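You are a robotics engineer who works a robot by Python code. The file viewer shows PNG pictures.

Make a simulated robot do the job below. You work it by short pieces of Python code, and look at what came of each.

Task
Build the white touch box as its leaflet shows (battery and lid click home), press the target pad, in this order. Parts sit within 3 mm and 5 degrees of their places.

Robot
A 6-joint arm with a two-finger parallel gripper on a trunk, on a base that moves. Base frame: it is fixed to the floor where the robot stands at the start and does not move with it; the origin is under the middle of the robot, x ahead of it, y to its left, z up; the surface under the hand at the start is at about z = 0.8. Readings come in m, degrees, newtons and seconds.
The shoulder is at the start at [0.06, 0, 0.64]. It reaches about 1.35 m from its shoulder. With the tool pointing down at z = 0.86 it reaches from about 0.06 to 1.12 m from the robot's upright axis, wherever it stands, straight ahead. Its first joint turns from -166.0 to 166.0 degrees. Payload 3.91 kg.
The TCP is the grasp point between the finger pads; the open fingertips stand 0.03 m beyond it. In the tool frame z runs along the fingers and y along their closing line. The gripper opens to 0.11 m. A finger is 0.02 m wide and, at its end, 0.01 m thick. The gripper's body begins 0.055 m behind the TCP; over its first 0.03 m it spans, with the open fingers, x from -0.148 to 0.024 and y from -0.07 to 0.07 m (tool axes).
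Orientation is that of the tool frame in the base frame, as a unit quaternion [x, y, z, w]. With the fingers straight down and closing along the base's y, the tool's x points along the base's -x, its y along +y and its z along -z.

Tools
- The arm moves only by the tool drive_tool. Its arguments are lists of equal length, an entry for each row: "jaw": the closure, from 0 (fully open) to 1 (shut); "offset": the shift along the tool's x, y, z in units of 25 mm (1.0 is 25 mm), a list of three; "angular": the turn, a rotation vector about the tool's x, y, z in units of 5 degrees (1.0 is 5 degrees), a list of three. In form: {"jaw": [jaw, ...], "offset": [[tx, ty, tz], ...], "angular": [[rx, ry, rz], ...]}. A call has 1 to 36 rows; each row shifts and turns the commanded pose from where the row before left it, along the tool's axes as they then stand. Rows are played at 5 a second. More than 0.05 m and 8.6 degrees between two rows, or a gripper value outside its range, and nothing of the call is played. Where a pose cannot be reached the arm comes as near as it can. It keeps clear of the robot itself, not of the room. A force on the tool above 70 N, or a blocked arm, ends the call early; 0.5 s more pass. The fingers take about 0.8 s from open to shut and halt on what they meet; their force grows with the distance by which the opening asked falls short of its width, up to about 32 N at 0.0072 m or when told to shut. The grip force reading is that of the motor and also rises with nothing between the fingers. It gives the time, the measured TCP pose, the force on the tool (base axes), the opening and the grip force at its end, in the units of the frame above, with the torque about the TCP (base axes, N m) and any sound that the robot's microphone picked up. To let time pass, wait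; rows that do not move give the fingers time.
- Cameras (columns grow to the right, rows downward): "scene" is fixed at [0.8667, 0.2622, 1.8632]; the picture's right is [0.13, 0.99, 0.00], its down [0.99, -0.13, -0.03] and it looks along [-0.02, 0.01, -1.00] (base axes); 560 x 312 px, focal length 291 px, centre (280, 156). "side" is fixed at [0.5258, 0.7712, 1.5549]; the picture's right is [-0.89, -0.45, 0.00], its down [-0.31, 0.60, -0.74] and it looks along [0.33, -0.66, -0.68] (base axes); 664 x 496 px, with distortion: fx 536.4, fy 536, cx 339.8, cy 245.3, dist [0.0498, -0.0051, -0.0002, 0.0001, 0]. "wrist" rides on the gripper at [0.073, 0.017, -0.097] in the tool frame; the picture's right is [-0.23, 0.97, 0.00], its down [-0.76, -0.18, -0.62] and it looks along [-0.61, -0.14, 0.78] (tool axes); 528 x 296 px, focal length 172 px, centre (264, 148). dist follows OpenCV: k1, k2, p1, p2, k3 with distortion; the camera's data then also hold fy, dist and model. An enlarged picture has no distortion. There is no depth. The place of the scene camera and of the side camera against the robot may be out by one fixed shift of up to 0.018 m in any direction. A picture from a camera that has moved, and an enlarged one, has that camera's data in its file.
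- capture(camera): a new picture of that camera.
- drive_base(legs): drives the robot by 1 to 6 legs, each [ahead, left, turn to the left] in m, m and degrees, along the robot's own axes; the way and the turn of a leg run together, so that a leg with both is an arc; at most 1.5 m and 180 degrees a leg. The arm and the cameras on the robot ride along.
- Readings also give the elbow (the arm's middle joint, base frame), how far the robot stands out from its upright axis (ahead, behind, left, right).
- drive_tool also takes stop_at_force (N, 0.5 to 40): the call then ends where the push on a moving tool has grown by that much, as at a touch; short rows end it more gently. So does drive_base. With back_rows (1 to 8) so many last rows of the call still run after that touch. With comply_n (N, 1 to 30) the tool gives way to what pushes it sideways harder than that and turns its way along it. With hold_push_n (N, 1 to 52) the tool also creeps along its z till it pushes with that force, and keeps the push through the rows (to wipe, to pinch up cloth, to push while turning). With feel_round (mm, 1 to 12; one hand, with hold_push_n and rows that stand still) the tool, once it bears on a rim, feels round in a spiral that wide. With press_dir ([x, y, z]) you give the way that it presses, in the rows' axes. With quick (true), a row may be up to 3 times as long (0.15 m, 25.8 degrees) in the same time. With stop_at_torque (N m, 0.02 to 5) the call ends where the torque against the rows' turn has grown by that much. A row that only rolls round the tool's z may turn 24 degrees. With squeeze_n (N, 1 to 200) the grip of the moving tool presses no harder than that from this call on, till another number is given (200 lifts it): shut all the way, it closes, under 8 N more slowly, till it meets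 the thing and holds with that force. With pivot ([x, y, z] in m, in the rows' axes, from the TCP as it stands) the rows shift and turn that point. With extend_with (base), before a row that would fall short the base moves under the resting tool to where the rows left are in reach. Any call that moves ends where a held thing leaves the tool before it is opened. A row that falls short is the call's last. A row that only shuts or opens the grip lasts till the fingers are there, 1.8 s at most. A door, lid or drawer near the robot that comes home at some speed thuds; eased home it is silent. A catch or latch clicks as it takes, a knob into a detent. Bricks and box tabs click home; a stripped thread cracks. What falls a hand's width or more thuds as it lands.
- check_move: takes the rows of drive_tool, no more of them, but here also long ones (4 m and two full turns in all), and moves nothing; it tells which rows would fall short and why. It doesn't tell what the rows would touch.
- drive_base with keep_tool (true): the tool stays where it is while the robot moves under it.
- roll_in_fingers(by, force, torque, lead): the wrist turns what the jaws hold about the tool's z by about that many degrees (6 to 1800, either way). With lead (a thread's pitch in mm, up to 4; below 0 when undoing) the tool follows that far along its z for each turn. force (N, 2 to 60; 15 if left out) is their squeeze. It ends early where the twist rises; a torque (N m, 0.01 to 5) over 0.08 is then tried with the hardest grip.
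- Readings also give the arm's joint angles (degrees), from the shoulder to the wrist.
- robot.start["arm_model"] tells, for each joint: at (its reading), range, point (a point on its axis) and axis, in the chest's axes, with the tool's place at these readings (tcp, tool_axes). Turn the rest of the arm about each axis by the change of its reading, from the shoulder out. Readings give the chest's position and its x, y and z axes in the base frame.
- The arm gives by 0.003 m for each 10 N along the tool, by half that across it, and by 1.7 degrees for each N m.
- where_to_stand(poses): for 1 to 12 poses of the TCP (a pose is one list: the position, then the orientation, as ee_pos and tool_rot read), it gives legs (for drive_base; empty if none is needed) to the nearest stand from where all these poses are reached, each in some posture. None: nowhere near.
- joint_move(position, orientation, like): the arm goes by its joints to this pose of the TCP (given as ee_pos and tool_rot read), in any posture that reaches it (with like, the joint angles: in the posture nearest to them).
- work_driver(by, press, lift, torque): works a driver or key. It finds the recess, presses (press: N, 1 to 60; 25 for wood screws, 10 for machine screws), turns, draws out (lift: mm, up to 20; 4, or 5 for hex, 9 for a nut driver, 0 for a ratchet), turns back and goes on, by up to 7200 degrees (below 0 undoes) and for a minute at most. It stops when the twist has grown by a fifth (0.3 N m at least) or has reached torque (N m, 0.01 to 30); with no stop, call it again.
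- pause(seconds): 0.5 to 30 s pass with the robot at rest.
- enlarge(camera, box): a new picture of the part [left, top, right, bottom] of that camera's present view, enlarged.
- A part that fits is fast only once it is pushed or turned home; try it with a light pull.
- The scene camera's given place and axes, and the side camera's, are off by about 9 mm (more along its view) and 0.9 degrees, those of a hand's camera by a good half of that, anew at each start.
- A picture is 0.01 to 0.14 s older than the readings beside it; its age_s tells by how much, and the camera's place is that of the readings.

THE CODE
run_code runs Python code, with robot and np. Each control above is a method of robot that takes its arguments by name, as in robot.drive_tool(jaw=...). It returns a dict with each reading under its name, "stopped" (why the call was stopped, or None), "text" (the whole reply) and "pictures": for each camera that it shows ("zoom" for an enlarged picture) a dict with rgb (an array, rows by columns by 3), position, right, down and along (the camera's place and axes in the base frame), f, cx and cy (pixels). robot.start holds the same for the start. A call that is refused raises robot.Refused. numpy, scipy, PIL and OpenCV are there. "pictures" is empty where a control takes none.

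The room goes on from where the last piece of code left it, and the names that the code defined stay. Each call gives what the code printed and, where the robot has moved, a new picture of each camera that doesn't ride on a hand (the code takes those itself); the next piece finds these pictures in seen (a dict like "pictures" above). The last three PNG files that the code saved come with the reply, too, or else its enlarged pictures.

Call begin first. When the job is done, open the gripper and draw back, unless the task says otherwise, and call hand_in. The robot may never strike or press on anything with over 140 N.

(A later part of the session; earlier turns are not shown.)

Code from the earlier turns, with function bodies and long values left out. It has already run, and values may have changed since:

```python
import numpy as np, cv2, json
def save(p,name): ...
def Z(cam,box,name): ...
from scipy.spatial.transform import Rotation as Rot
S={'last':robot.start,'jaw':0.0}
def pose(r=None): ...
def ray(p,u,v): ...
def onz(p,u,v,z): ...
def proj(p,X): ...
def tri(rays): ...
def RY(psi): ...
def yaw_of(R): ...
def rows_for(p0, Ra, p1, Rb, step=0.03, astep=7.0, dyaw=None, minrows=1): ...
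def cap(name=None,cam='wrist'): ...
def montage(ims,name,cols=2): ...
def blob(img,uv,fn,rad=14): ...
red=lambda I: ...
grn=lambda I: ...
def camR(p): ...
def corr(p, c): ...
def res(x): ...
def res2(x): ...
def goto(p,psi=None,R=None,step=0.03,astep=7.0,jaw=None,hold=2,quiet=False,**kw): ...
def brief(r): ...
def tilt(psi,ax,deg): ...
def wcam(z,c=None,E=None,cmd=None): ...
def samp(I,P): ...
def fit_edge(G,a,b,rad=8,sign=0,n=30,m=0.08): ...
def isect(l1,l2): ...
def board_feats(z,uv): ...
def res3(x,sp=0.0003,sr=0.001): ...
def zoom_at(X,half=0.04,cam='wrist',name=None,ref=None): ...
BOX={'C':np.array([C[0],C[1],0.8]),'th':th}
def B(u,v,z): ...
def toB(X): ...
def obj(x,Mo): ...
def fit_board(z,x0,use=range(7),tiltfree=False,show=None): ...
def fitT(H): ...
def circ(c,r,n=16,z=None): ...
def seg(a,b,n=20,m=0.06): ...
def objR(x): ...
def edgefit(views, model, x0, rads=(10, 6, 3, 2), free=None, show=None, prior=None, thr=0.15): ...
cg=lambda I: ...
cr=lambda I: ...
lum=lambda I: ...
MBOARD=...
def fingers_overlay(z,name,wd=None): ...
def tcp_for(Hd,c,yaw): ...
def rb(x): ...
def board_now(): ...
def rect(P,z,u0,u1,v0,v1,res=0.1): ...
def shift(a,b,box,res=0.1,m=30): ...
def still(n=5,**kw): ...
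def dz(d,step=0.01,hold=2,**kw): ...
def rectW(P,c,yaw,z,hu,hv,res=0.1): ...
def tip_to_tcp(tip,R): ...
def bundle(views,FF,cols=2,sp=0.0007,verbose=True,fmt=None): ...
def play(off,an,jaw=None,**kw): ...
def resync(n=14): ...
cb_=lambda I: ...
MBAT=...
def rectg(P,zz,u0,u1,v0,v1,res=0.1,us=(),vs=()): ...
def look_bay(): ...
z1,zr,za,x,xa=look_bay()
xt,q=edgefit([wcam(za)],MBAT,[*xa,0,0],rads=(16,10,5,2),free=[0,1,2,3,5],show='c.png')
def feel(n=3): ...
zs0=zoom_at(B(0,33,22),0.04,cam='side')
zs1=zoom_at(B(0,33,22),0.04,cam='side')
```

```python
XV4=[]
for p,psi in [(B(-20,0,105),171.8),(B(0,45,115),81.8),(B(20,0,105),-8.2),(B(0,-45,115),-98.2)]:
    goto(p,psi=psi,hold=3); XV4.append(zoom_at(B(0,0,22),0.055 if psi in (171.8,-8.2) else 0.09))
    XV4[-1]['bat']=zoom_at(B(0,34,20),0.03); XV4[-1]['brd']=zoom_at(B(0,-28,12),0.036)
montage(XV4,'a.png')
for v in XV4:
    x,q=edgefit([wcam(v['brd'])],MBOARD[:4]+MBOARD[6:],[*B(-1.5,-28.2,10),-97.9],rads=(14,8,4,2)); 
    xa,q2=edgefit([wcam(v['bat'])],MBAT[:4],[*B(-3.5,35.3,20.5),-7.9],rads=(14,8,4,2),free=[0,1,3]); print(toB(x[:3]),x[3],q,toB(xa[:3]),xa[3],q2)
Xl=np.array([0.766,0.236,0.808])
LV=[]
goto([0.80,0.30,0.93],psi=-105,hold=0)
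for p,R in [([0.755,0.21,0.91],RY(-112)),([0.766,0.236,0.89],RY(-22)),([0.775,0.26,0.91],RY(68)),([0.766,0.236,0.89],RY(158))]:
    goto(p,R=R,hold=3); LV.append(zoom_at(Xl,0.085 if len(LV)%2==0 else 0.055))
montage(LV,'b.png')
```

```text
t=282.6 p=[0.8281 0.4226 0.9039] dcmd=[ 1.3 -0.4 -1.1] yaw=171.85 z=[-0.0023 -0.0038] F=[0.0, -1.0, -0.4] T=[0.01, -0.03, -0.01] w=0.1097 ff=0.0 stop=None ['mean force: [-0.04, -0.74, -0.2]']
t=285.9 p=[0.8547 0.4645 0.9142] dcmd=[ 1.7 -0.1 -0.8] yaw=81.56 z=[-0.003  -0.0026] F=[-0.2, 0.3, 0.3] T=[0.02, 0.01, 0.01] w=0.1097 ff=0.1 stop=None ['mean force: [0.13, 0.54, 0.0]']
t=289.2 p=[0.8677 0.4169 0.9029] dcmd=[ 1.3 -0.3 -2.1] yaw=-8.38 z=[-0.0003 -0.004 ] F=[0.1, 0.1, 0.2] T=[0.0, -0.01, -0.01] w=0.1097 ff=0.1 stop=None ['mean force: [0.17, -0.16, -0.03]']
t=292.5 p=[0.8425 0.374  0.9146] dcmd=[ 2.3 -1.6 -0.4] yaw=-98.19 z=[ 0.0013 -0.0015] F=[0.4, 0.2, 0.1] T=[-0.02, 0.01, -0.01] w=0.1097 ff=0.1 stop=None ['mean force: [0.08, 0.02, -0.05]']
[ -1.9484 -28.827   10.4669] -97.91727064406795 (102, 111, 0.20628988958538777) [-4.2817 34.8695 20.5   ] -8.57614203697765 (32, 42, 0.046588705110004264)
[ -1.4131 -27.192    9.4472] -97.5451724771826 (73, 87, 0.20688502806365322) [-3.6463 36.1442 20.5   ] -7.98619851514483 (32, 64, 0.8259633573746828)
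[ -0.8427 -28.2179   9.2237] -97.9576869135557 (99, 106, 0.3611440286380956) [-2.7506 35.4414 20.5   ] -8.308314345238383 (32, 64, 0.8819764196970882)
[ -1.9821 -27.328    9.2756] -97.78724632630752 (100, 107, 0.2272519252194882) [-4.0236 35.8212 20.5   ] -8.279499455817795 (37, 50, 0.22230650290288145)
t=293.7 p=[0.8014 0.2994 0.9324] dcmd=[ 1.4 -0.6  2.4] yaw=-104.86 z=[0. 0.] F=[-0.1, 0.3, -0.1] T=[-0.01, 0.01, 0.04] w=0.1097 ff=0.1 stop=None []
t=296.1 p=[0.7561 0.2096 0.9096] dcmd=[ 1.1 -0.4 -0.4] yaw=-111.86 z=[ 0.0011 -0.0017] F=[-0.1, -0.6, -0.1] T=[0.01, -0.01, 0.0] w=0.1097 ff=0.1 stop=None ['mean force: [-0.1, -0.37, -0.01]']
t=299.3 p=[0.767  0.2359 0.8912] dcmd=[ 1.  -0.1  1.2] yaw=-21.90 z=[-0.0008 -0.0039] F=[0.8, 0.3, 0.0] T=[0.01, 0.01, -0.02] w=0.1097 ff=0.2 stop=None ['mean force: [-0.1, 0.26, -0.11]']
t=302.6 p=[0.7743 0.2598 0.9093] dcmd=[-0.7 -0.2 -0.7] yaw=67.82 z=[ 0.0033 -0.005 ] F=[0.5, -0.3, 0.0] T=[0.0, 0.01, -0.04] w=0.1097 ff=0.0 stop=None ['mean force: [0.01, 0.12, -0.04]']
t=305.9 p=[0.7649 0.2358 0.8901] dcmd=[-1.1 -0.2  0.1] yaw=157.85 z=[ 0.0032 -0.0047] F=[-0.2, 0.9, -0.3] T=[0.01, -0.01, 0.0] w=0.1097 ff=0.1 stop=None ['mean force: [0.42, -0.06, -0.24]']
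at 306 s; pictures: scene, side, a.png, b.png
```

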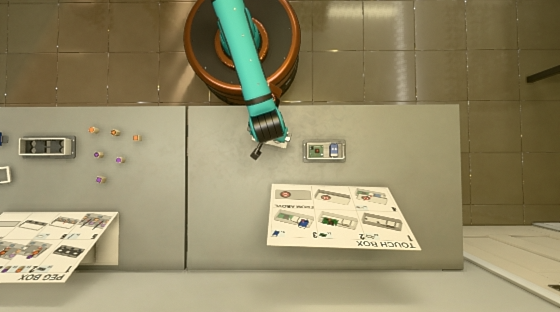

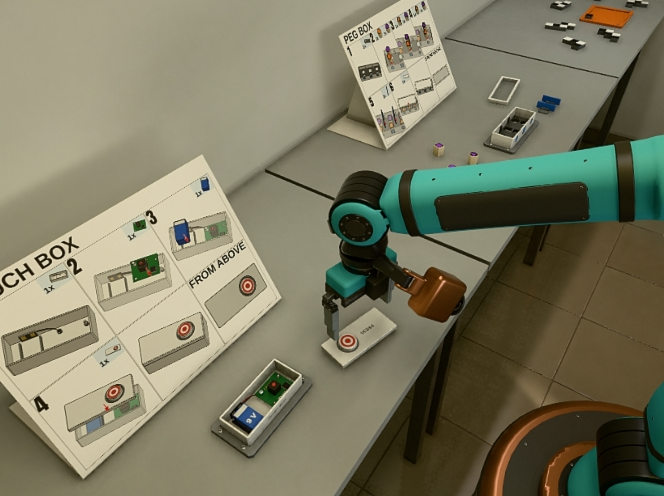

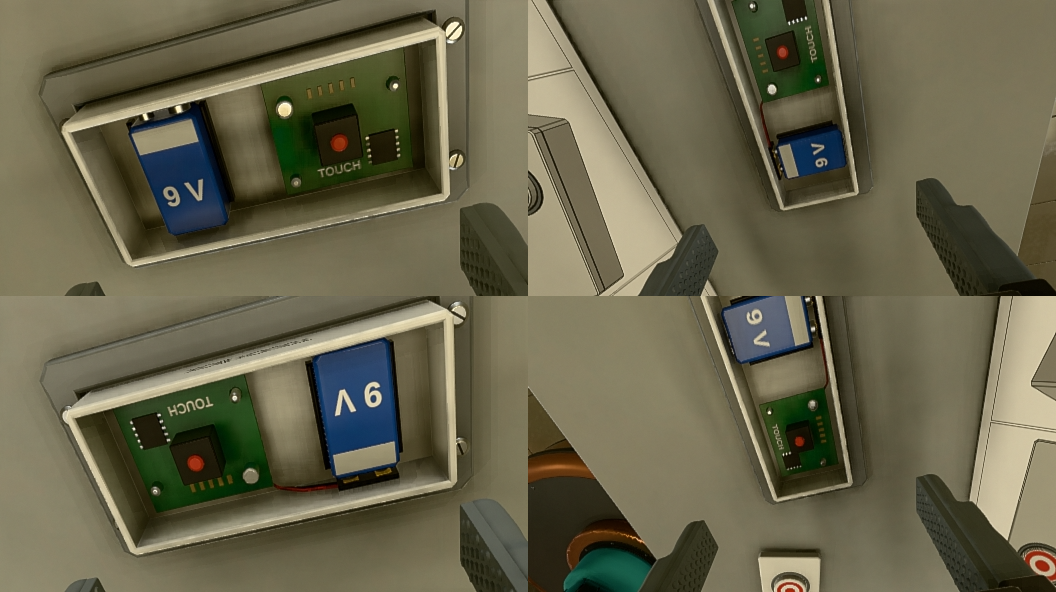

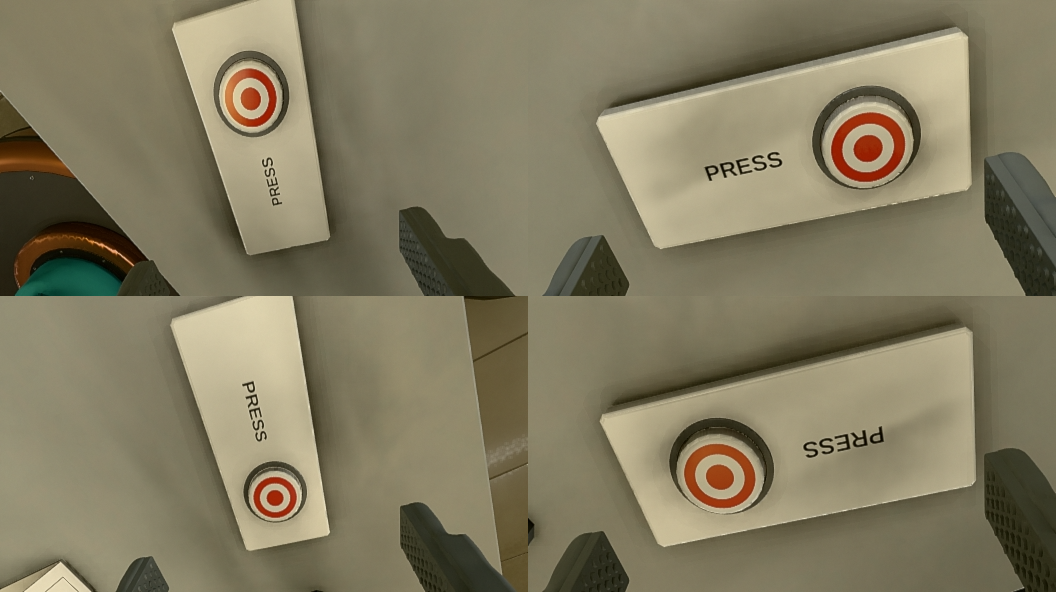

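```python
FL={'c_pad_front':{0:(172.5,26),1:(966,32),2:(329.5,534),3:(663,546)},'c_pad_back':{1:(969,189),2:(247,550),3:(600.5,418)},
'c_far_front':{0:(247.5,254.5),1:(597,120),3:(974,485)},'c_far_back':{0:(329.5,239),1:(657,248),2:(171,321),3:(971,330)},
'pad':{0:(250.5,98.5),1:(868,149),2:(274.5,498),3:(720,477)}}
XL,EL=bundle(LV,FL)
cl=np.mean([XL[k] for k in FL if k!='pad'],0); d=XL['c_pad_front']+XL['c_pad_back']-XL['c_far_front']-XL['c_far_back']; yl=np.degrees(np.arctan2(d[1],d[0])); print(cl,yl)
for k in XL: print(k,Rot.from_euler('z',-yl,degrees=True).apply(XL[k]-cl)*1000)
montage([rectW(wcam(v,E=np.r_[EL[k],0,0,0]),cl,yl,cl[2],72,36,0.2) for k,v in enumerate(LV)],'a.png')
goto([0.775,0.26,0.92],psi=68,hold=0)
goto(np.array([cl[0],cl[1],0.88])+Rot.from_euler('z',yl,degrees=True).apply([-0.09,0.0,0]),psi=68,hold=3)
e1=zoom_at(cl+Rot.from_euler('z',yl,degrees=True).apply([-0.064,0,0]),0.02)
goto(np.array([cl[0],cl[1],0.88])+Rot.from_euler('z',yl,degrees=True).apply([0.0,0.075,0]),psi=-22,hold=3)
e2=zoom_at(cl+Rot.from_euler('z',yl,degrees=True).apply([0.0,0.02,0]),0.04)
e3=zoom_at(cl+Rot.from_euler('z',yl,degrees=True).apply([0.05,0.028,0]),0.02)
montage([e1,e2,e3],'b.png')
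zoom_at(cl+Rot.from_euler('z',yl,degrees=True).apply([0.045,0,0]),0.03,cam='side',name='c.png');
```

```text
c_pad_front [0.7633 0.3044 0.8132] [0.3 1.3 0.8 1.9]
c_pad_back [0.815  0.2829 0.8144] [0.4 0.8 0.8]
c_far_front [0.7156 0.1873 0.8136] [0.5 0.2 0.2]
c_far_back [0.7671 0.1659 0.8133] [1.1 1.  0.7 0.2]
pad [0.7761 0.2607 0.8214] [0.7 0.7 0.2 0.4]
[[ 0.2834  0.3033 -0.4653]
 [-0.0221 -0.3069  0.4191]
 [-0.1158  0.0867  0.0954]
 [-0.1284 -0.0839 -0.0669]]
[0.7653 0.2351 0.8136] 67.7842700502521
c_pad_front [63.4036 28.0222 -0.4521]
c_pad_back [ 62.9944 -28.0222   0.7627]
c_far_front [-63.0262  27.8888   0.0024]
c_far_back [-63.3719 -27.8888  -0.313 ]
pad [27.715  -0.3466  7.7564]
t=309.1 p=[0.7771 0.2614 0.9201] dcmd=[2.1 1.4 0.1] yaw=67.82 z=[ 0.0045 -0.0066] F=[-0.4, -0.4, 0.0] T=[0.0, 0.0, -0.01] w=0.1097 ff=0.2 stop=None []
t=310.7 p=[0.733  0.1517 0.8811] dcmd=[ 1.8 -0.1  1.1] yaw=67.98 z=[0.0044 0.0006] F=[-0.2, -0.7, -0.9] T=[0.05, -0.02, -0.01] w=0.1097 ff=0.0 stop=None ['mean force: [-0.01, -0.58, -0.13]']
t=314.0 p=[0.6984 0.262  0.8792] dcmd=[ 2.6 -1.5 -0.8] yaw=-22.26 z=[0.0008 0.0039] F=[-0.7, -0.4, -0.6] T=[-0.02, 0.01, -0.02] w=0.1097 ff=0.1 stop=None ['mean force: [0.13, 0.54, 0.04]']
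at 314 s; pictures: scene, side, a.png, b.png, c.png
```

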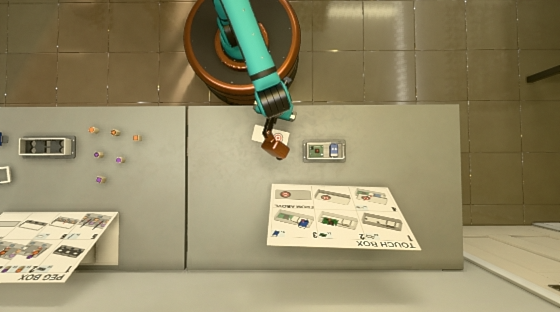

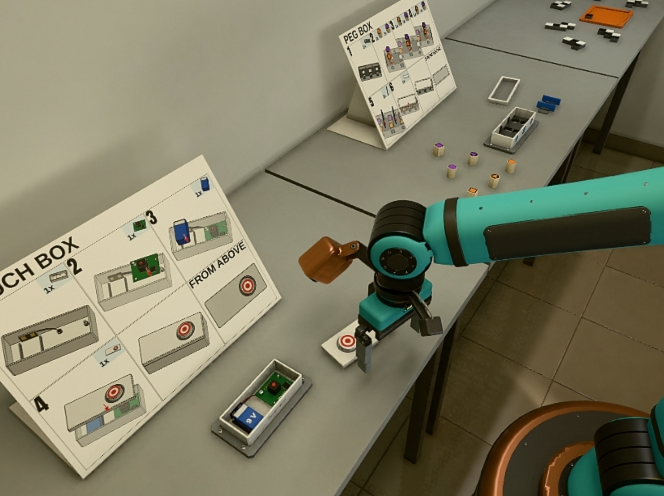

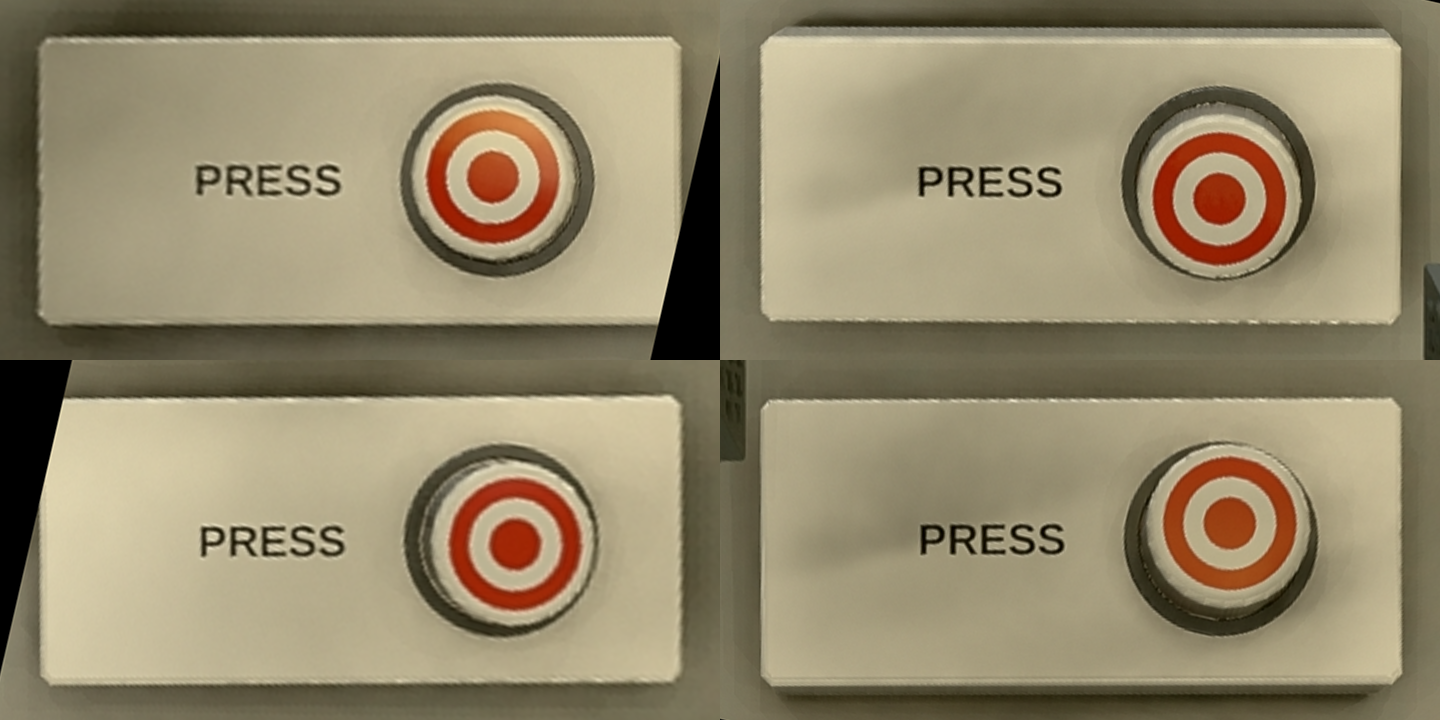

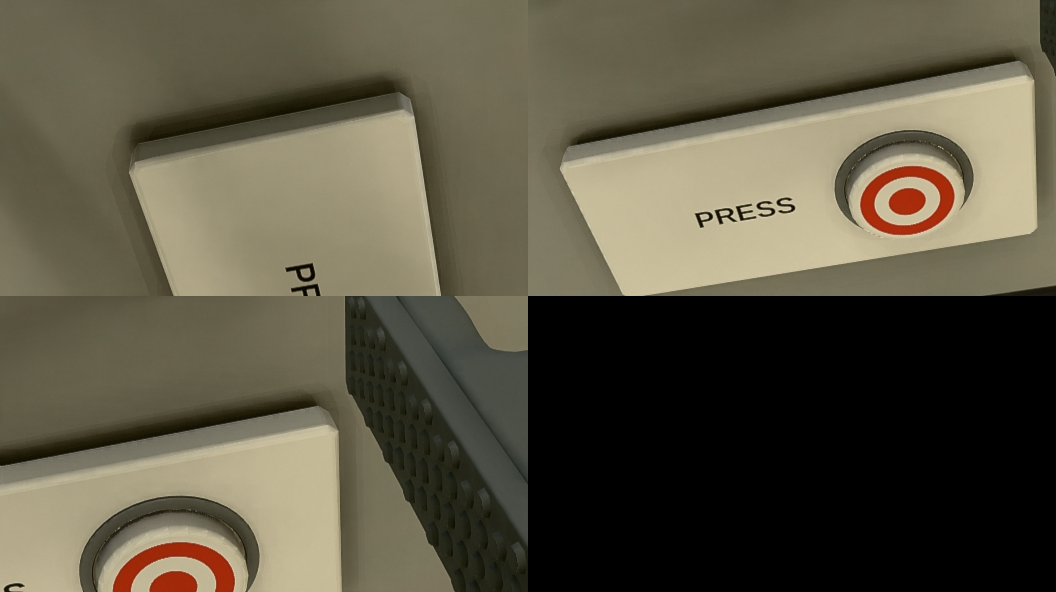

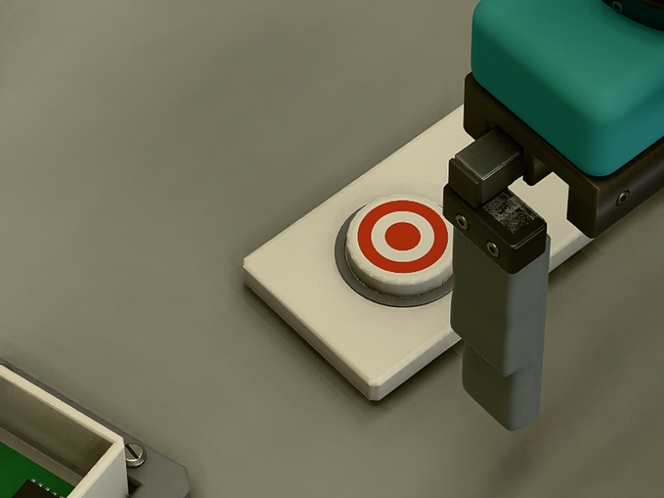

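```python
Rl=Rot.from_euler('z',yl,degrees=True)
def on_side(P,u,v,nrm,d):
    o,dd=ray(P,u,v); n=Rl.apply(nrm); t=(d-(o-cl)@n)/(dd@n); return Rl.inv().apply(o+dd*t-cl)*1000
for uv in [(200,427-296),(200,446-296),(200,451-296)]: print(on_side(wcam(e3),*uv,[0,1,0],0.0287))
for uv in [(270,116),(270,133),(270,138)]: print(on_side(wcam(e1),*uv,[-1,0,0],0.0643))
resync()
lc=np.array([[-64.1,-28.5,-.3],[64.1,-28.5,-.3],[64.1,28.5,-.3],[-64.1,28.5,-.3]])/1000
MLID=[(*seg(lc[i],lc[(i+1)%4],40 if i%2==0 else 24,0.06),lum,1) for i in range(4)]+[(*circ([.0277,0,.0078],.0126,24),cr,1),(*circ([.0277,0,.0078],.0050,12),cr,1)]
for k in range(4): print(edgefit([wcam(LV[k])],MLID,[*cl,yl]))
goto([cl[0],cl[1],0.90],psi=yl,hold=0)
goto([cl[0],cl[1],0.862],psi=yl,hold=3,jaw=0.3,step=0.012)
z=zoom_at(cl+Rl.apply([-0.02,0,0]),0.07); xl,q=edgefit([wcam(z)],MLID,[*cl,yl],show='a.png'); print(xl,q)
```

```text
[ 38.4126  28.7    -10.47  ]
[37.2858 28.7    -3.8377]
[36.9981 28.7    -2.1442]
[-64.3     0.469 -12.756]
[-64.3      0.346   -6.0972]
[-64.3      0.311   -4.2018]
resync [ 1.1 -0.3 -0.1 -3.1 -0.6 -1.4]
(array([ 0.7652,  0.2348,  0.8151, 67.8209]), (155, 155, 0.24309010214151056))
(array([ 0.7654,  0.2355,  0.8133, 67.5916]), (160, 164, 0.2281596948085351))
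(array([ 0.7654,  0.2351,  0.8142, 68.0301]), (152, 154, 0.2378646805404949))
(array([ 0.7659,  0.2352,  0.814 , 67.9397]), (164, 164, 0.2407150906585816))
t=317.2 p=[0.7651 0.2366 0.8984] dcmd=[-0.2  1.5 -1.6] yaw=67.98 z=[0.0033 0.0022] F=[-0.1, -0.9, -0.4] T=[0.03, 0.0, 0.03] w=0.1097 ff=0.1 stop=None []
t=318.6 p=[0.765  0.2365 0.8613] dcmd=[-0.3  1.4 -0.7] yaw=67.98 z=[0.0017 0.0011] F=[-0.5, -0.4, -0.4] T=[-0.04, -0.01, 0.0] w=0.0769 ff=0.1 stop=None ['mean force: [0.02, 0.0, -0.01]']
[ 0.7663  0.2334  0.8141 67.736 ] (161, 164, 0.24247537551719317)
at 319 s; pictures: scene, side, a.png
```

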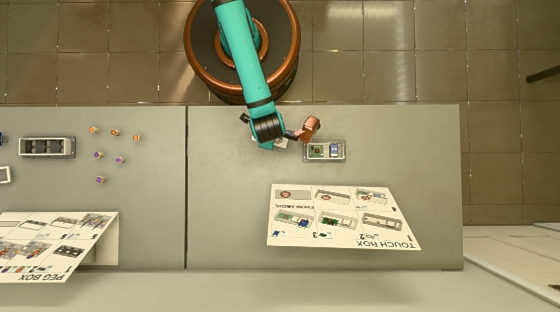

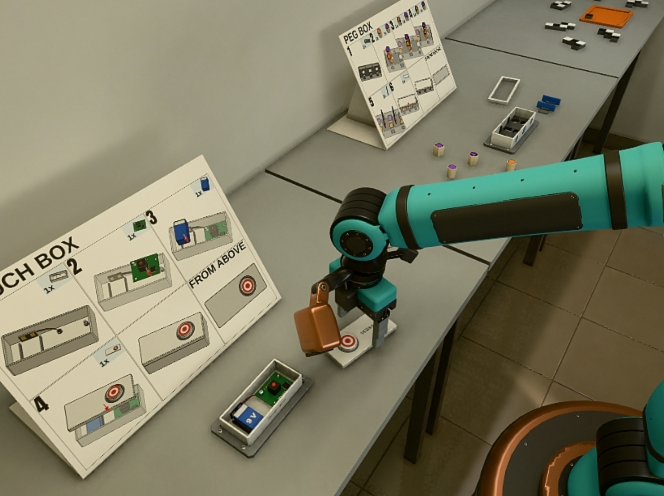

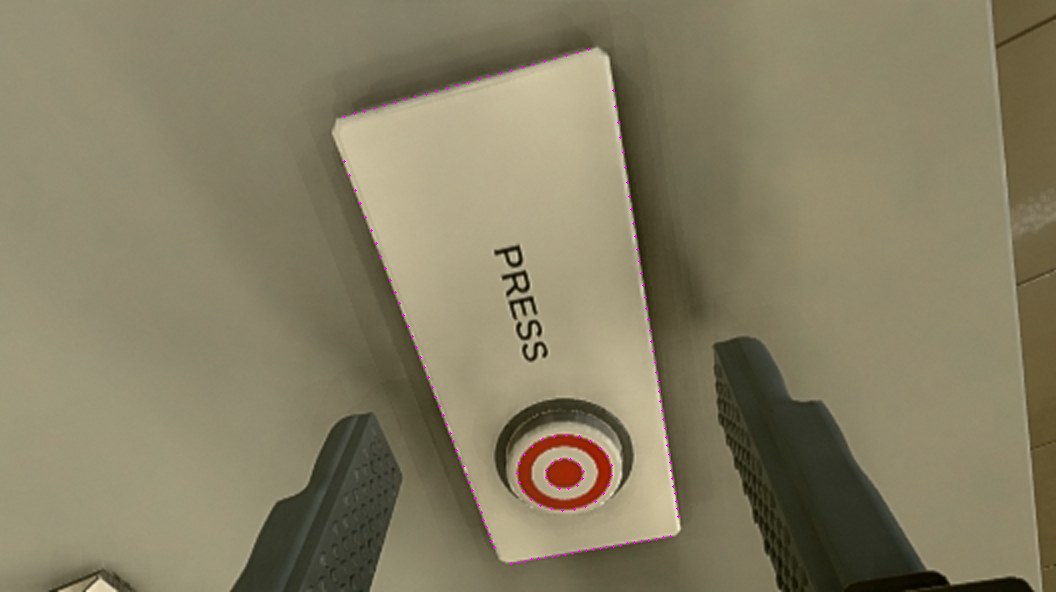

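```python
g=xl[:3]+Rot.from_euler('z',xl[3],degrees=True).apply([0.002,0,0])
goto([g[0],g[1],0.8372],psi=xl[3],hold=3,step=0.005,stop_at_force=4)
z=zoom_at(cl+Rl.apply([-0.02,0,0]),0.07); xl2,q=edgefit([wcam(z)],MLID,xl); print(xl2,q,S['cmd'][0])
still(9,jaw=1.0,squeeze_n=200)
S['pickm']=pose()
z=zoom_at(cl+Rl.apply([-0.02,0,0]),0.07); xl2,q=edgefit([wcam(z)],MLID,xl); print(xl2,q)
dz(0.05,step=0.008,hold=3)
z=zoom_at(cl+Rl.apply([-0.02,0,0.05]),0.07); xl3,q=edgefit([wcam(z)],MLID,xl2+[0,0,0.05,0],show='a.png'); print(xl3,q)
print(edgefit([wcam(z)],MLID,[*xl3,0,0]))
p,R=S['cmd']; HL=dict(t=R.inv().apply(xl3[:3]-p),dy=xl3[3]-yaw_of(R)); print(HL)
zoom_at(cl+[0,0,0.05],0.06,cam='side',name='b.png');
```

```text
t=320.4 p=[0.7675 0.2351 0.8367] dcmd=[ 0.5 -0.2 -0.5] yaw=67.98 z=[0.0044 0.0006] F=[0.0, 0.4, 0.5] T=[0.03, -0.02, 0.01] w=0.0769 ff=0.0 stop=None ['mean force: [-0.31, 0.5, -0.11]']
[ 0.7659  0.2336  0.8137 67.6543] (159, 164, 0.24157861087964666) [0.767  0.2353 0.8372]
t=322.6 p=[0.7677 0.2351 0.8366] dcmd=[ 0.7 -0.2 -0.6] yaw=67.98 z=[0.0017 0.0011] F=[0.4, 0.3, 0.5] T=[0.02, -0.06, 0.01] w=0.0569 ff=31.6 stop=None ['mean force: [0.1, -0.03, 0.24]']
[ 0.7663  0.2333  0.8138 67.638 ] (152, 164, 0.26150085821708735)
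t=324.7 p=[0.7682 0.2363 0.8852] dcmd=[ 1.2  1.  -2. ] yaw=67.98 z=[0.0017 0.0011] F=[-0.5, -0.1, -0.8] T=[0.02, 0.02, 0.0] w=0.0569 ff=32.3 stop=None ['mean force: [-0.32, 0.11, -0.32]']
[ 0.766   0.2327  0.8644 67.6513] (144, 159, 0.20895064111536987)
(array([ 0.766 ,  0.2327,  0.8644, 67.6559,  0.0307,  0.0458]), (144, 159, 0.24100477935156292))
{'t': array([ 0.0028, -0.    ,  0.0228]), 'dy': np.float64(-0.08464591137919797)}
at 325 s; pictures: scene, side, a.png, b.png
```

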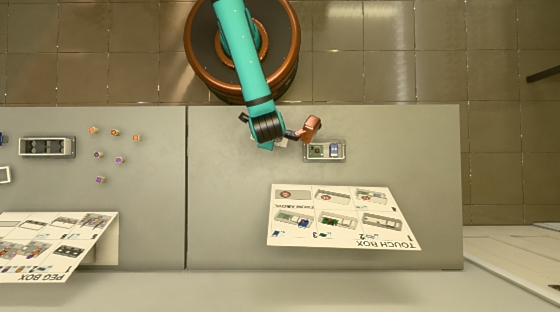

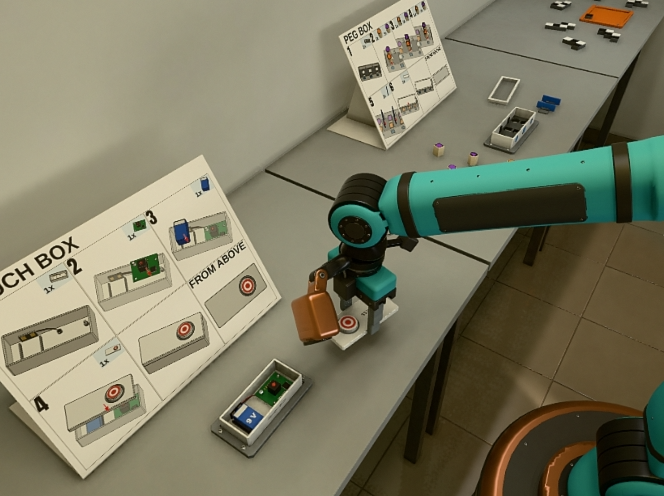

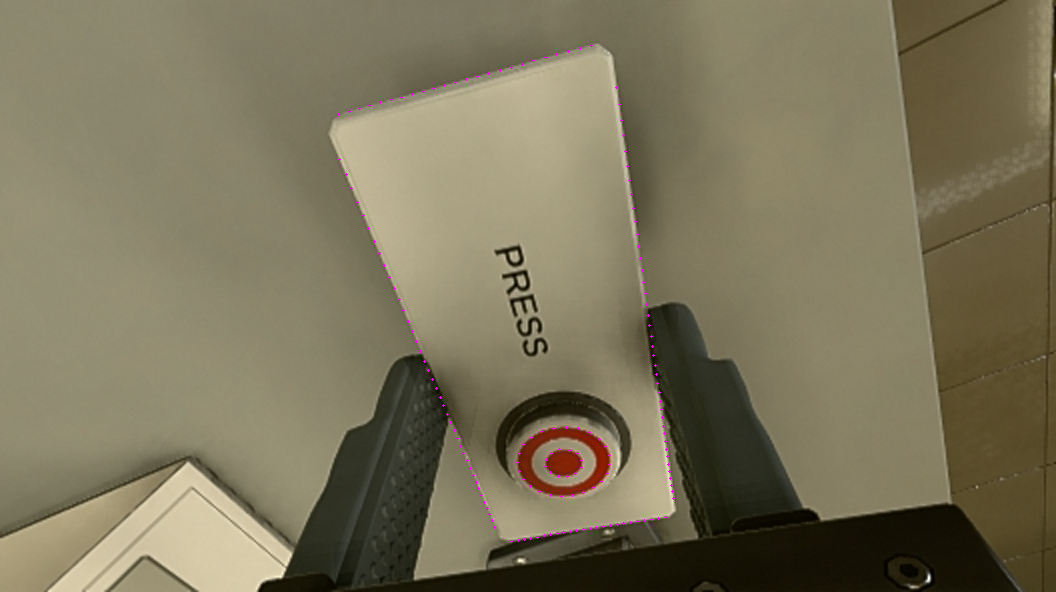

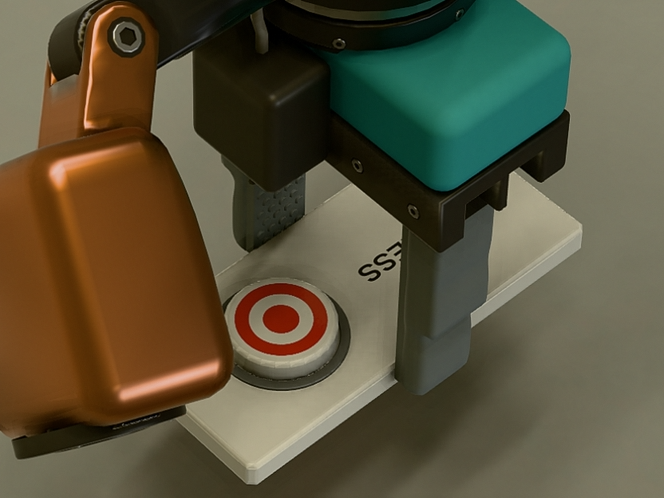

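```python
HL=dict(t=np.array([0.0024,0.0,0.0232]),dy=-0.08)
goto([0.767,0.235,0.93],hold=0)
goto([0.767,0.235,0.93],psi=-97.8,hold=0)
p,R=tcp_for(HL,B(-1.3,-35,100),-97.85); goto(p,R=R,hold=0)
p,R=tcp_for(HL,B(-1.3,-35,58),-97.85); goto(p,R=R,hold=4,step=0.01)
zE=zoom_at(B(0,52,25),0.04,name='a.png')
zs=zoom_at(B(0,10,30),0.06,cam='side',name='b.png')
montage([rectg(wcam(zE),31,-50,50,10,90,us=(-28.6,-26,26,28.6),vs=(61.5,64.2))],'c.png',1)
```

```text
t=325.7 p=[0.7672 0.2364 0.9294] dcmd=[ 0.2  1.4 -0.6] yaw=67.98 z=[0.0017 0.0011] F=[0.1, -0.4, -0.2] T=[-0.01, 0.01, 0.01] w=0.0569 ff=32.3 stop=None []
t=331.0 p=[0.768  0.2343 0.9279] dcmd=[ 1.  -0.7 -2.1] yaw=-97.70 z=[-0.0013  0.0015] F=[-0.4, 1.3, -0.2] T=[0.0, -0.04, 0.01] w=0.0569 ff=31.7 stop=None []
t=333.4 p=[0.8409 0.3835 0.9222] dcmd=[ 0.9  0.2 -1. ] yaw=-97.70 z=[-0.0015 -0.0013] F=[-0.1, -0.3, -0.1] T=[-0.01, -0.01, -0.01] w=0.0569 ff=31.5 stop=None []
t=335.3 p=[0.8388 0.3829 0.8803] dcmd=[-1.2 -0.4 -0.9] yaw=-97.70 z=[-0.0015 -0.0013] F=[-0.6, -0.1, -0.6] T=[-0.02, 0.0, -0.02] w=0.0569 ff=31.9 stop=None ['mean force: [-0.23, -0.07, -0.85]']
at 335 s; pictures: scene, side, a.png, b.png, c.png
```

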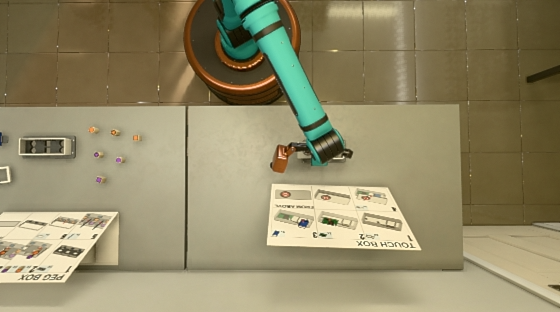

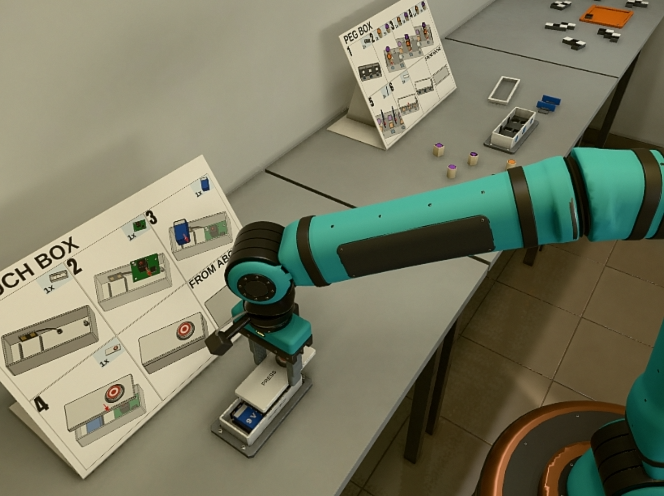

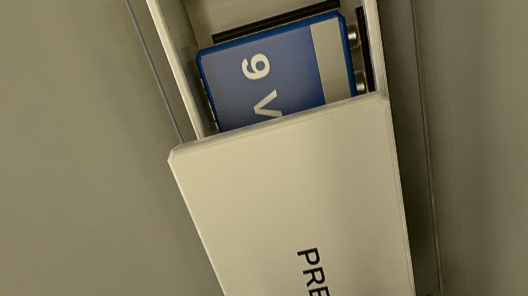

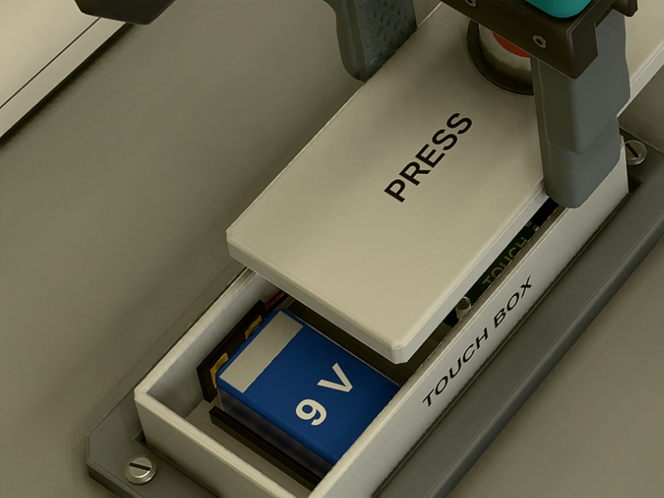

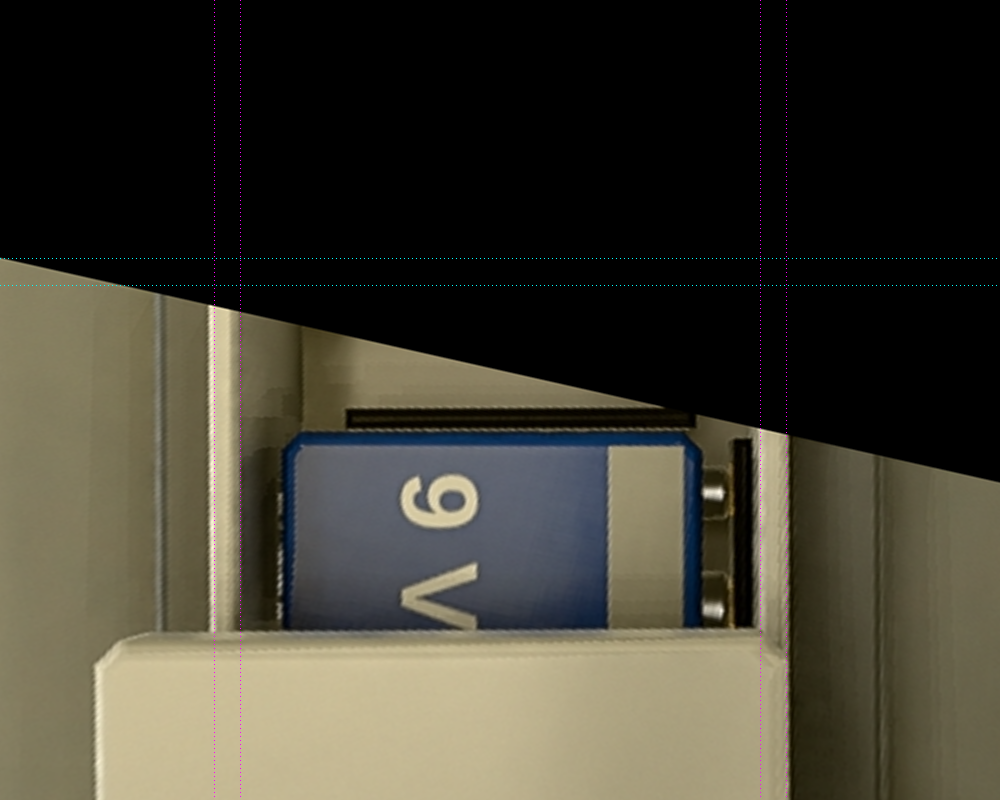

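```python
rc=np.array([[-28.6,-64.1,-.3],[28.6,-64.1,-.3],[28.6,64.1,-.3],[-28.6,64.1,-.3]])/1000
ri=np.array([[-25.9,-61.4,-.3],[25.9,-61.4,-.3],[25.9,61.4,-.3],[-25.9,61.4,-.3]])/1000
MRIM=[(*seg(rc[i],rc[(i+1)%4],20 if i%2==0 else 40,0.08),lum,1) for i in range(4)]+[(*seg(ri[i],ri[(i+1)%4],20 if i%2==0 else 40,0.08),lum,-1) for i in range(4)]
for k,v in enumerate(XV4):
    x,q=edgefit([wcam(v)],MRIM,[*B(-1.5,1.2,31),-7.9],rads=(6,4,2),show='a.png' if k==0 else None); print(toB(x[:3]),x[3],q)
zE2=zoom_at(B(0,35,25),0.035)
xa,q2=edgefit([wcam(zE2)],MBAT[:4],[*B(-2,35.3,21.5),-7.9],rads=(20,10,4,2),free=[0,1,3],show='b.png'); print('bat',toB(xa[:3]),xa[3],q2)
x,q=edgefit([wcam(zE2)],[(*seg([.0286,.035,0],[.0286,.05,0]),lum,1),(*seg([-.0286,.055,0],[-.0286,.03,0]),lum,1),(*seg([.0259,.035,0],[.0259,.05,0]),lum,-1),(*seg([-.0259,.055,0],[-.0259,.03,0]),lum,-1)],[*B(0,1,32),-7.9],free=[0,2],rads=(6,4,2)); print('rim',toB(x[:3]),q)
zs=zoom_at(B(0,25,28),0.06,cam='side',name='c.png')
```

```text
[-1.4239  0.9573 33.0906] -8.044461061319236 (218, 239, 0.28001251821737944)
[-1.6391  2.5582 31.6577] -7.713060821433295 (179, 188, 0.30050317186574027)
[-1.3576  1.8417 32.5241] -7.973456810764756 (202, 239, 0.4005889856059678)
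[-2.0381  2.3001 31.2796] -7.757140585740772 (174, 187, 0.2945973017044549)
bat [-1.8409 34.2901 21.5   ] -8.046973083962632 (44, 52, 0.4554473605143192)
rim [ 0.3342  1.0483 32.8183] (36, 55, 0.28270266603405536)
at 335 s; pictures: a.png, b.png, c.png
```

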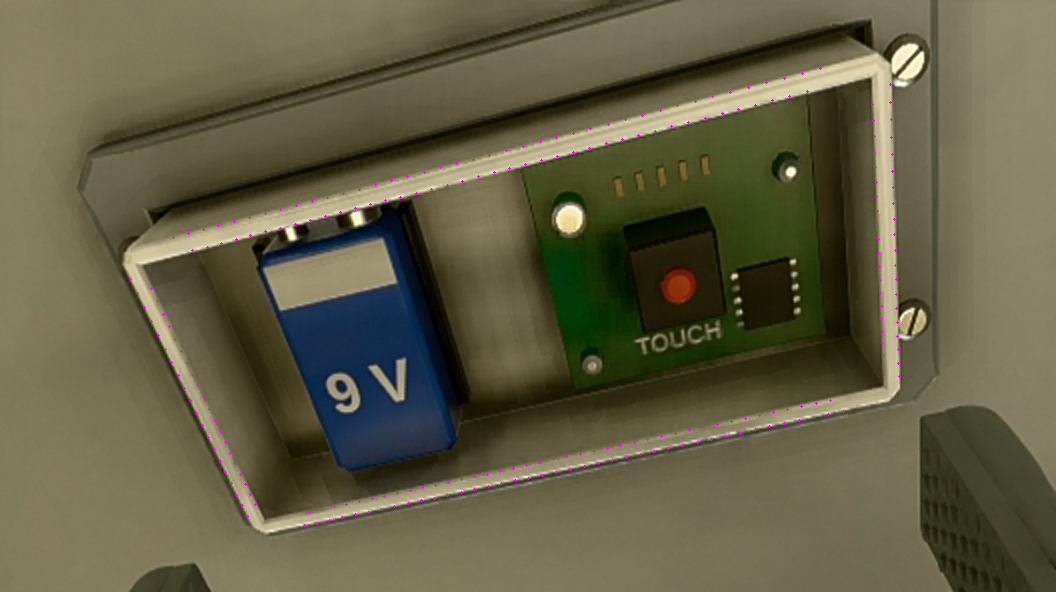

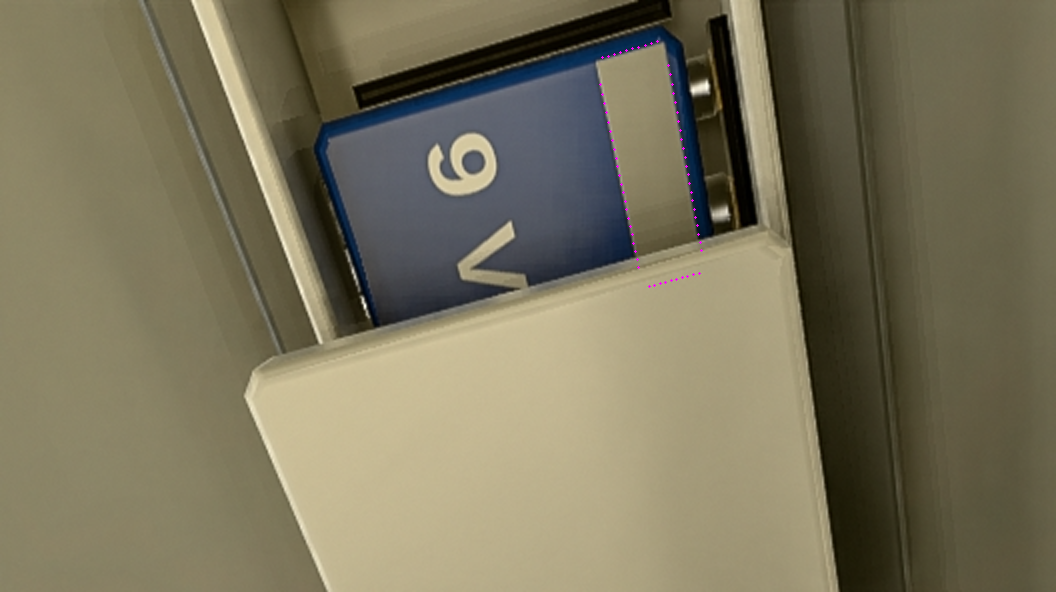

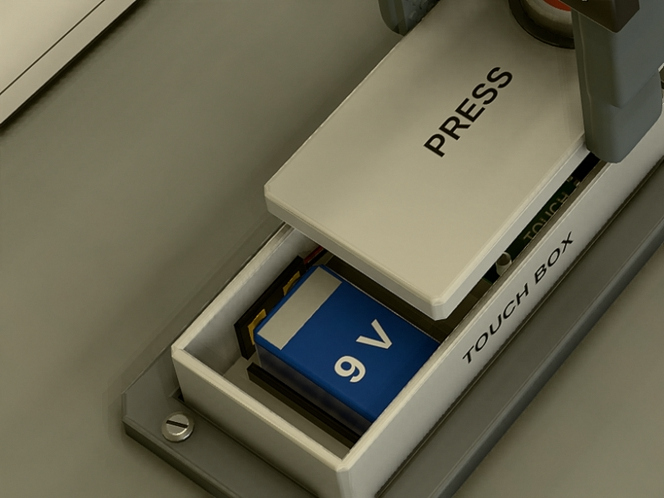

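```python
def side_at():
    return robot.enlarge(camera='side',box=[200,345,320,435])['pictures']['zoom'], robot.enlarge(camera='side',box=[205,380,295,448])['pictures']['zoom']
sref=side_at(); cmdref=S['cmd']; wref=zoom_at(B(0,0,10),0.075)
p,R=tcp_for(HL,B(0.25,0.65,58),-97.9); goto(p,R=R,hold=1,step=0.008)
p,R=tcp_for(HL,B(0.25,0.65,49),-97.9); goto(p,R=R,hold=4,step=0.002,stop_at_force=3)
s1=side_at(); w1=zoom_at(B(0,35,10),0.065)
montage([sref[1],s1[1]],'a.png'); save(s1[0],'b.png')
montage([rectg(wcam(wref),7,-60,60,-10,80,0.15),rectg(wcam(w1),7,-60,60,-10,80,0.15)],'c.png',1)
```

```text
t=336.8 p=[0.8473 0.4185 0.8817] dcmd=[0.7 0.2 0.5] yaw=-97.70 z=[0. 0.] F=[-0.5, -0.4, -0.1] T=[0.02, -0.01, 0.02] w=0.0569 ff=31.2 stop=None []
t=338.8 p=[0.8473 0.4186 0.8705] dcmd=[ 0.7  0.3 -1.7] yaw=-97.70 z=[-0.0015 -0.0013] F=[0.2, 0.1, 0.2] T=[0.02, 0.04, 0.01] w=0.0569 ff=31.8 stop=None ['mean force: [0.26, -0.08, -0.33]']
at 339 s; pictures: scene, side, a.png, b.png, c.png
```

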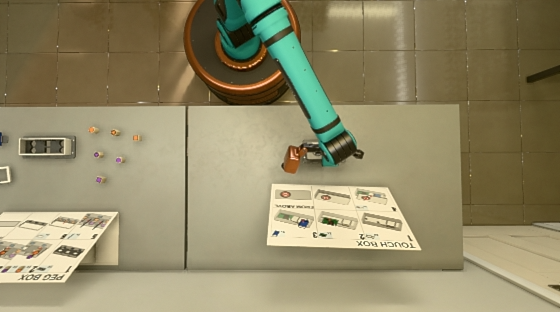

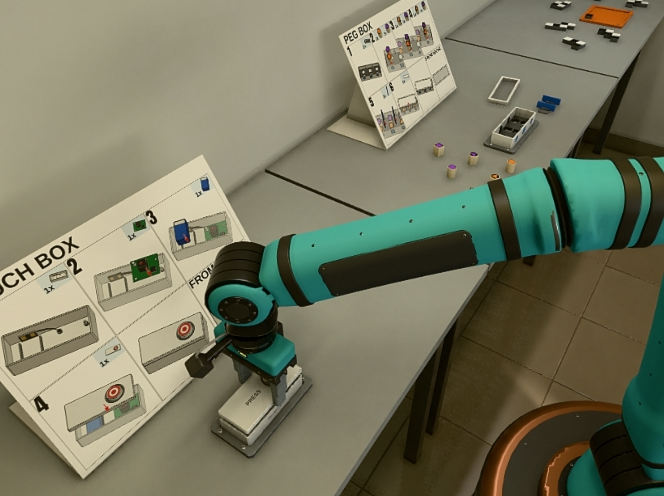

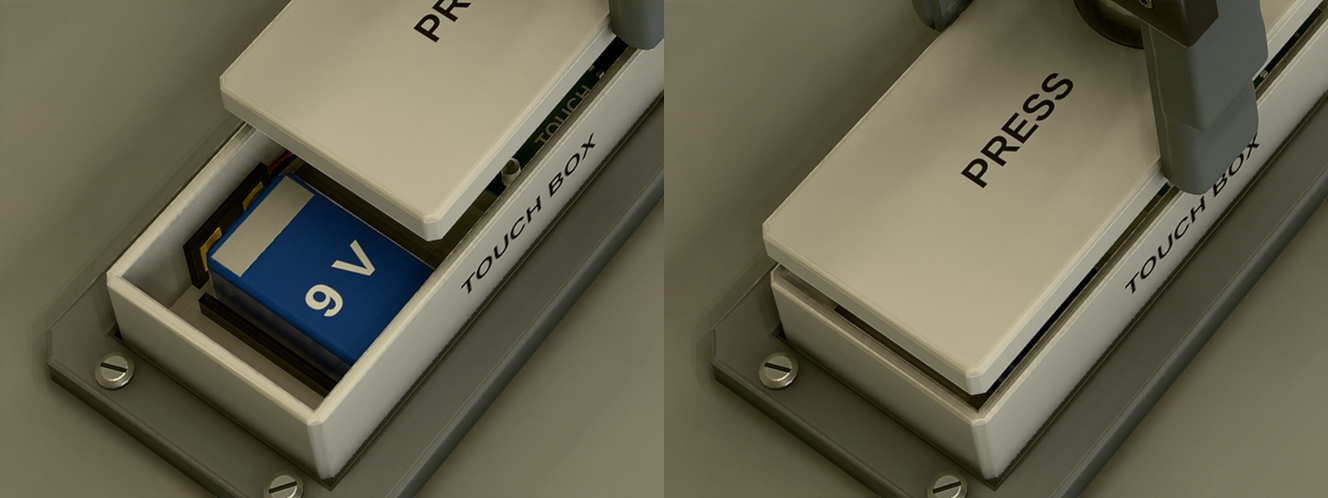

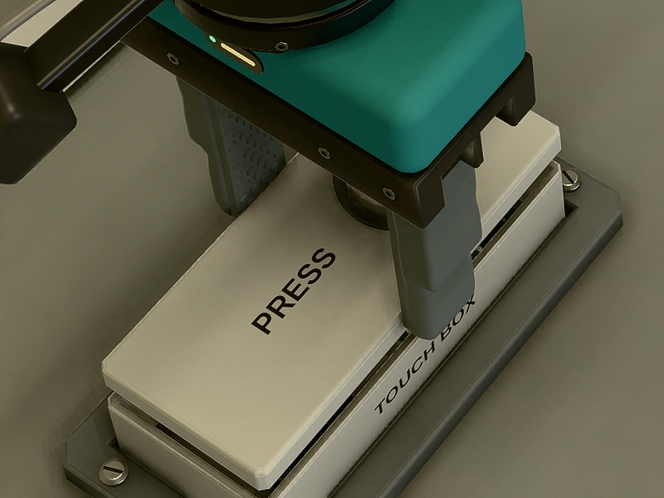

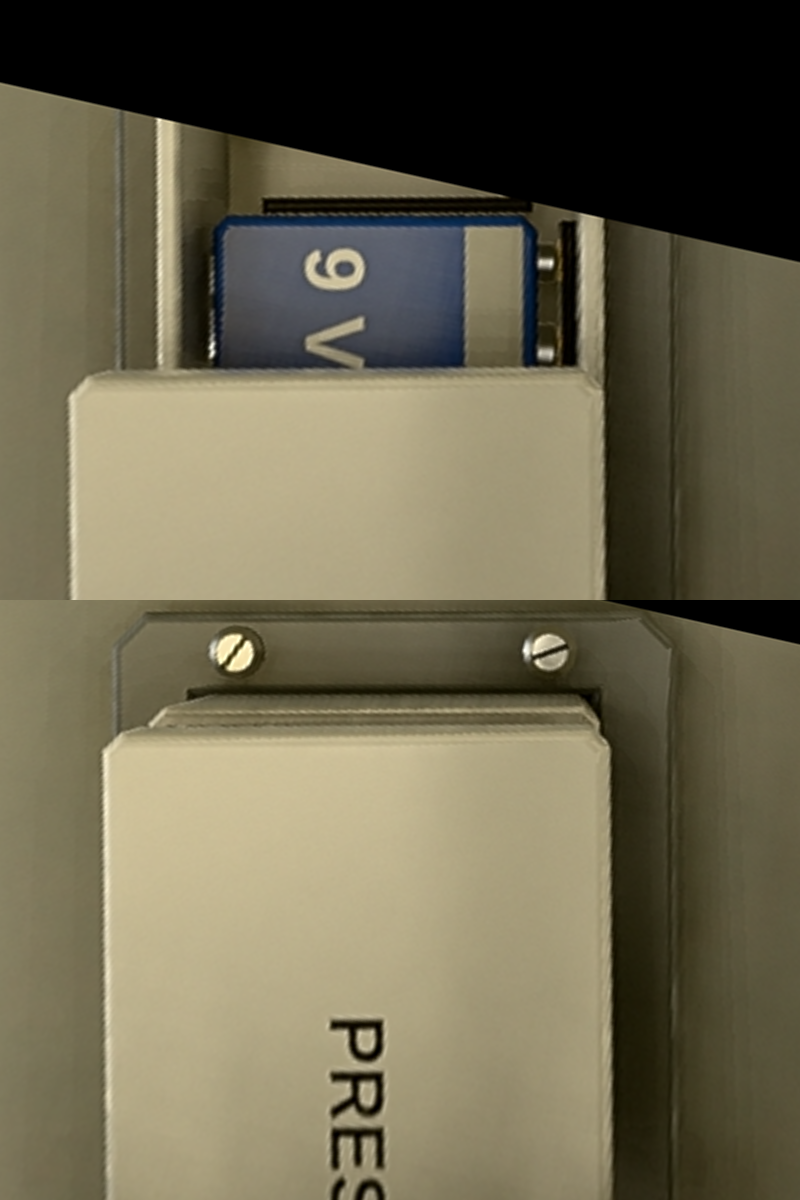

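```python
w2=zoom_at(B(0,52,35),0.027)
montage([rectg(wcam(w2),32.5,-36,36,50,76,0.06,us=(-28.6,28.6),vs=(64.1,)),rectg(wcam(w2),49,-36,36,50,76,0.06,us=(-28.6,28.6),vs=(64.1,))],'a.png',1); save(w2,'b.png')
P=s1[1]
def sdB(u,v,z): return toB(onz(P,u,v,0.8+z/1000))
for nm,a,b in [('back',(762.5-664,226),(771-664,274)),('front',(975-664,375),(982-664,419))]:
    print(nm,sdB(*a,49),sdB(*b,32.5))
```

```text
back [13.0227 65.7835 49.    ] [12.995  66.9693 32.5   ]
front [-42.6398  65.2292  49.    ] [-42.3698  65.7613  32.5   ]
at 339 s; pictures: a.png, b.png
```

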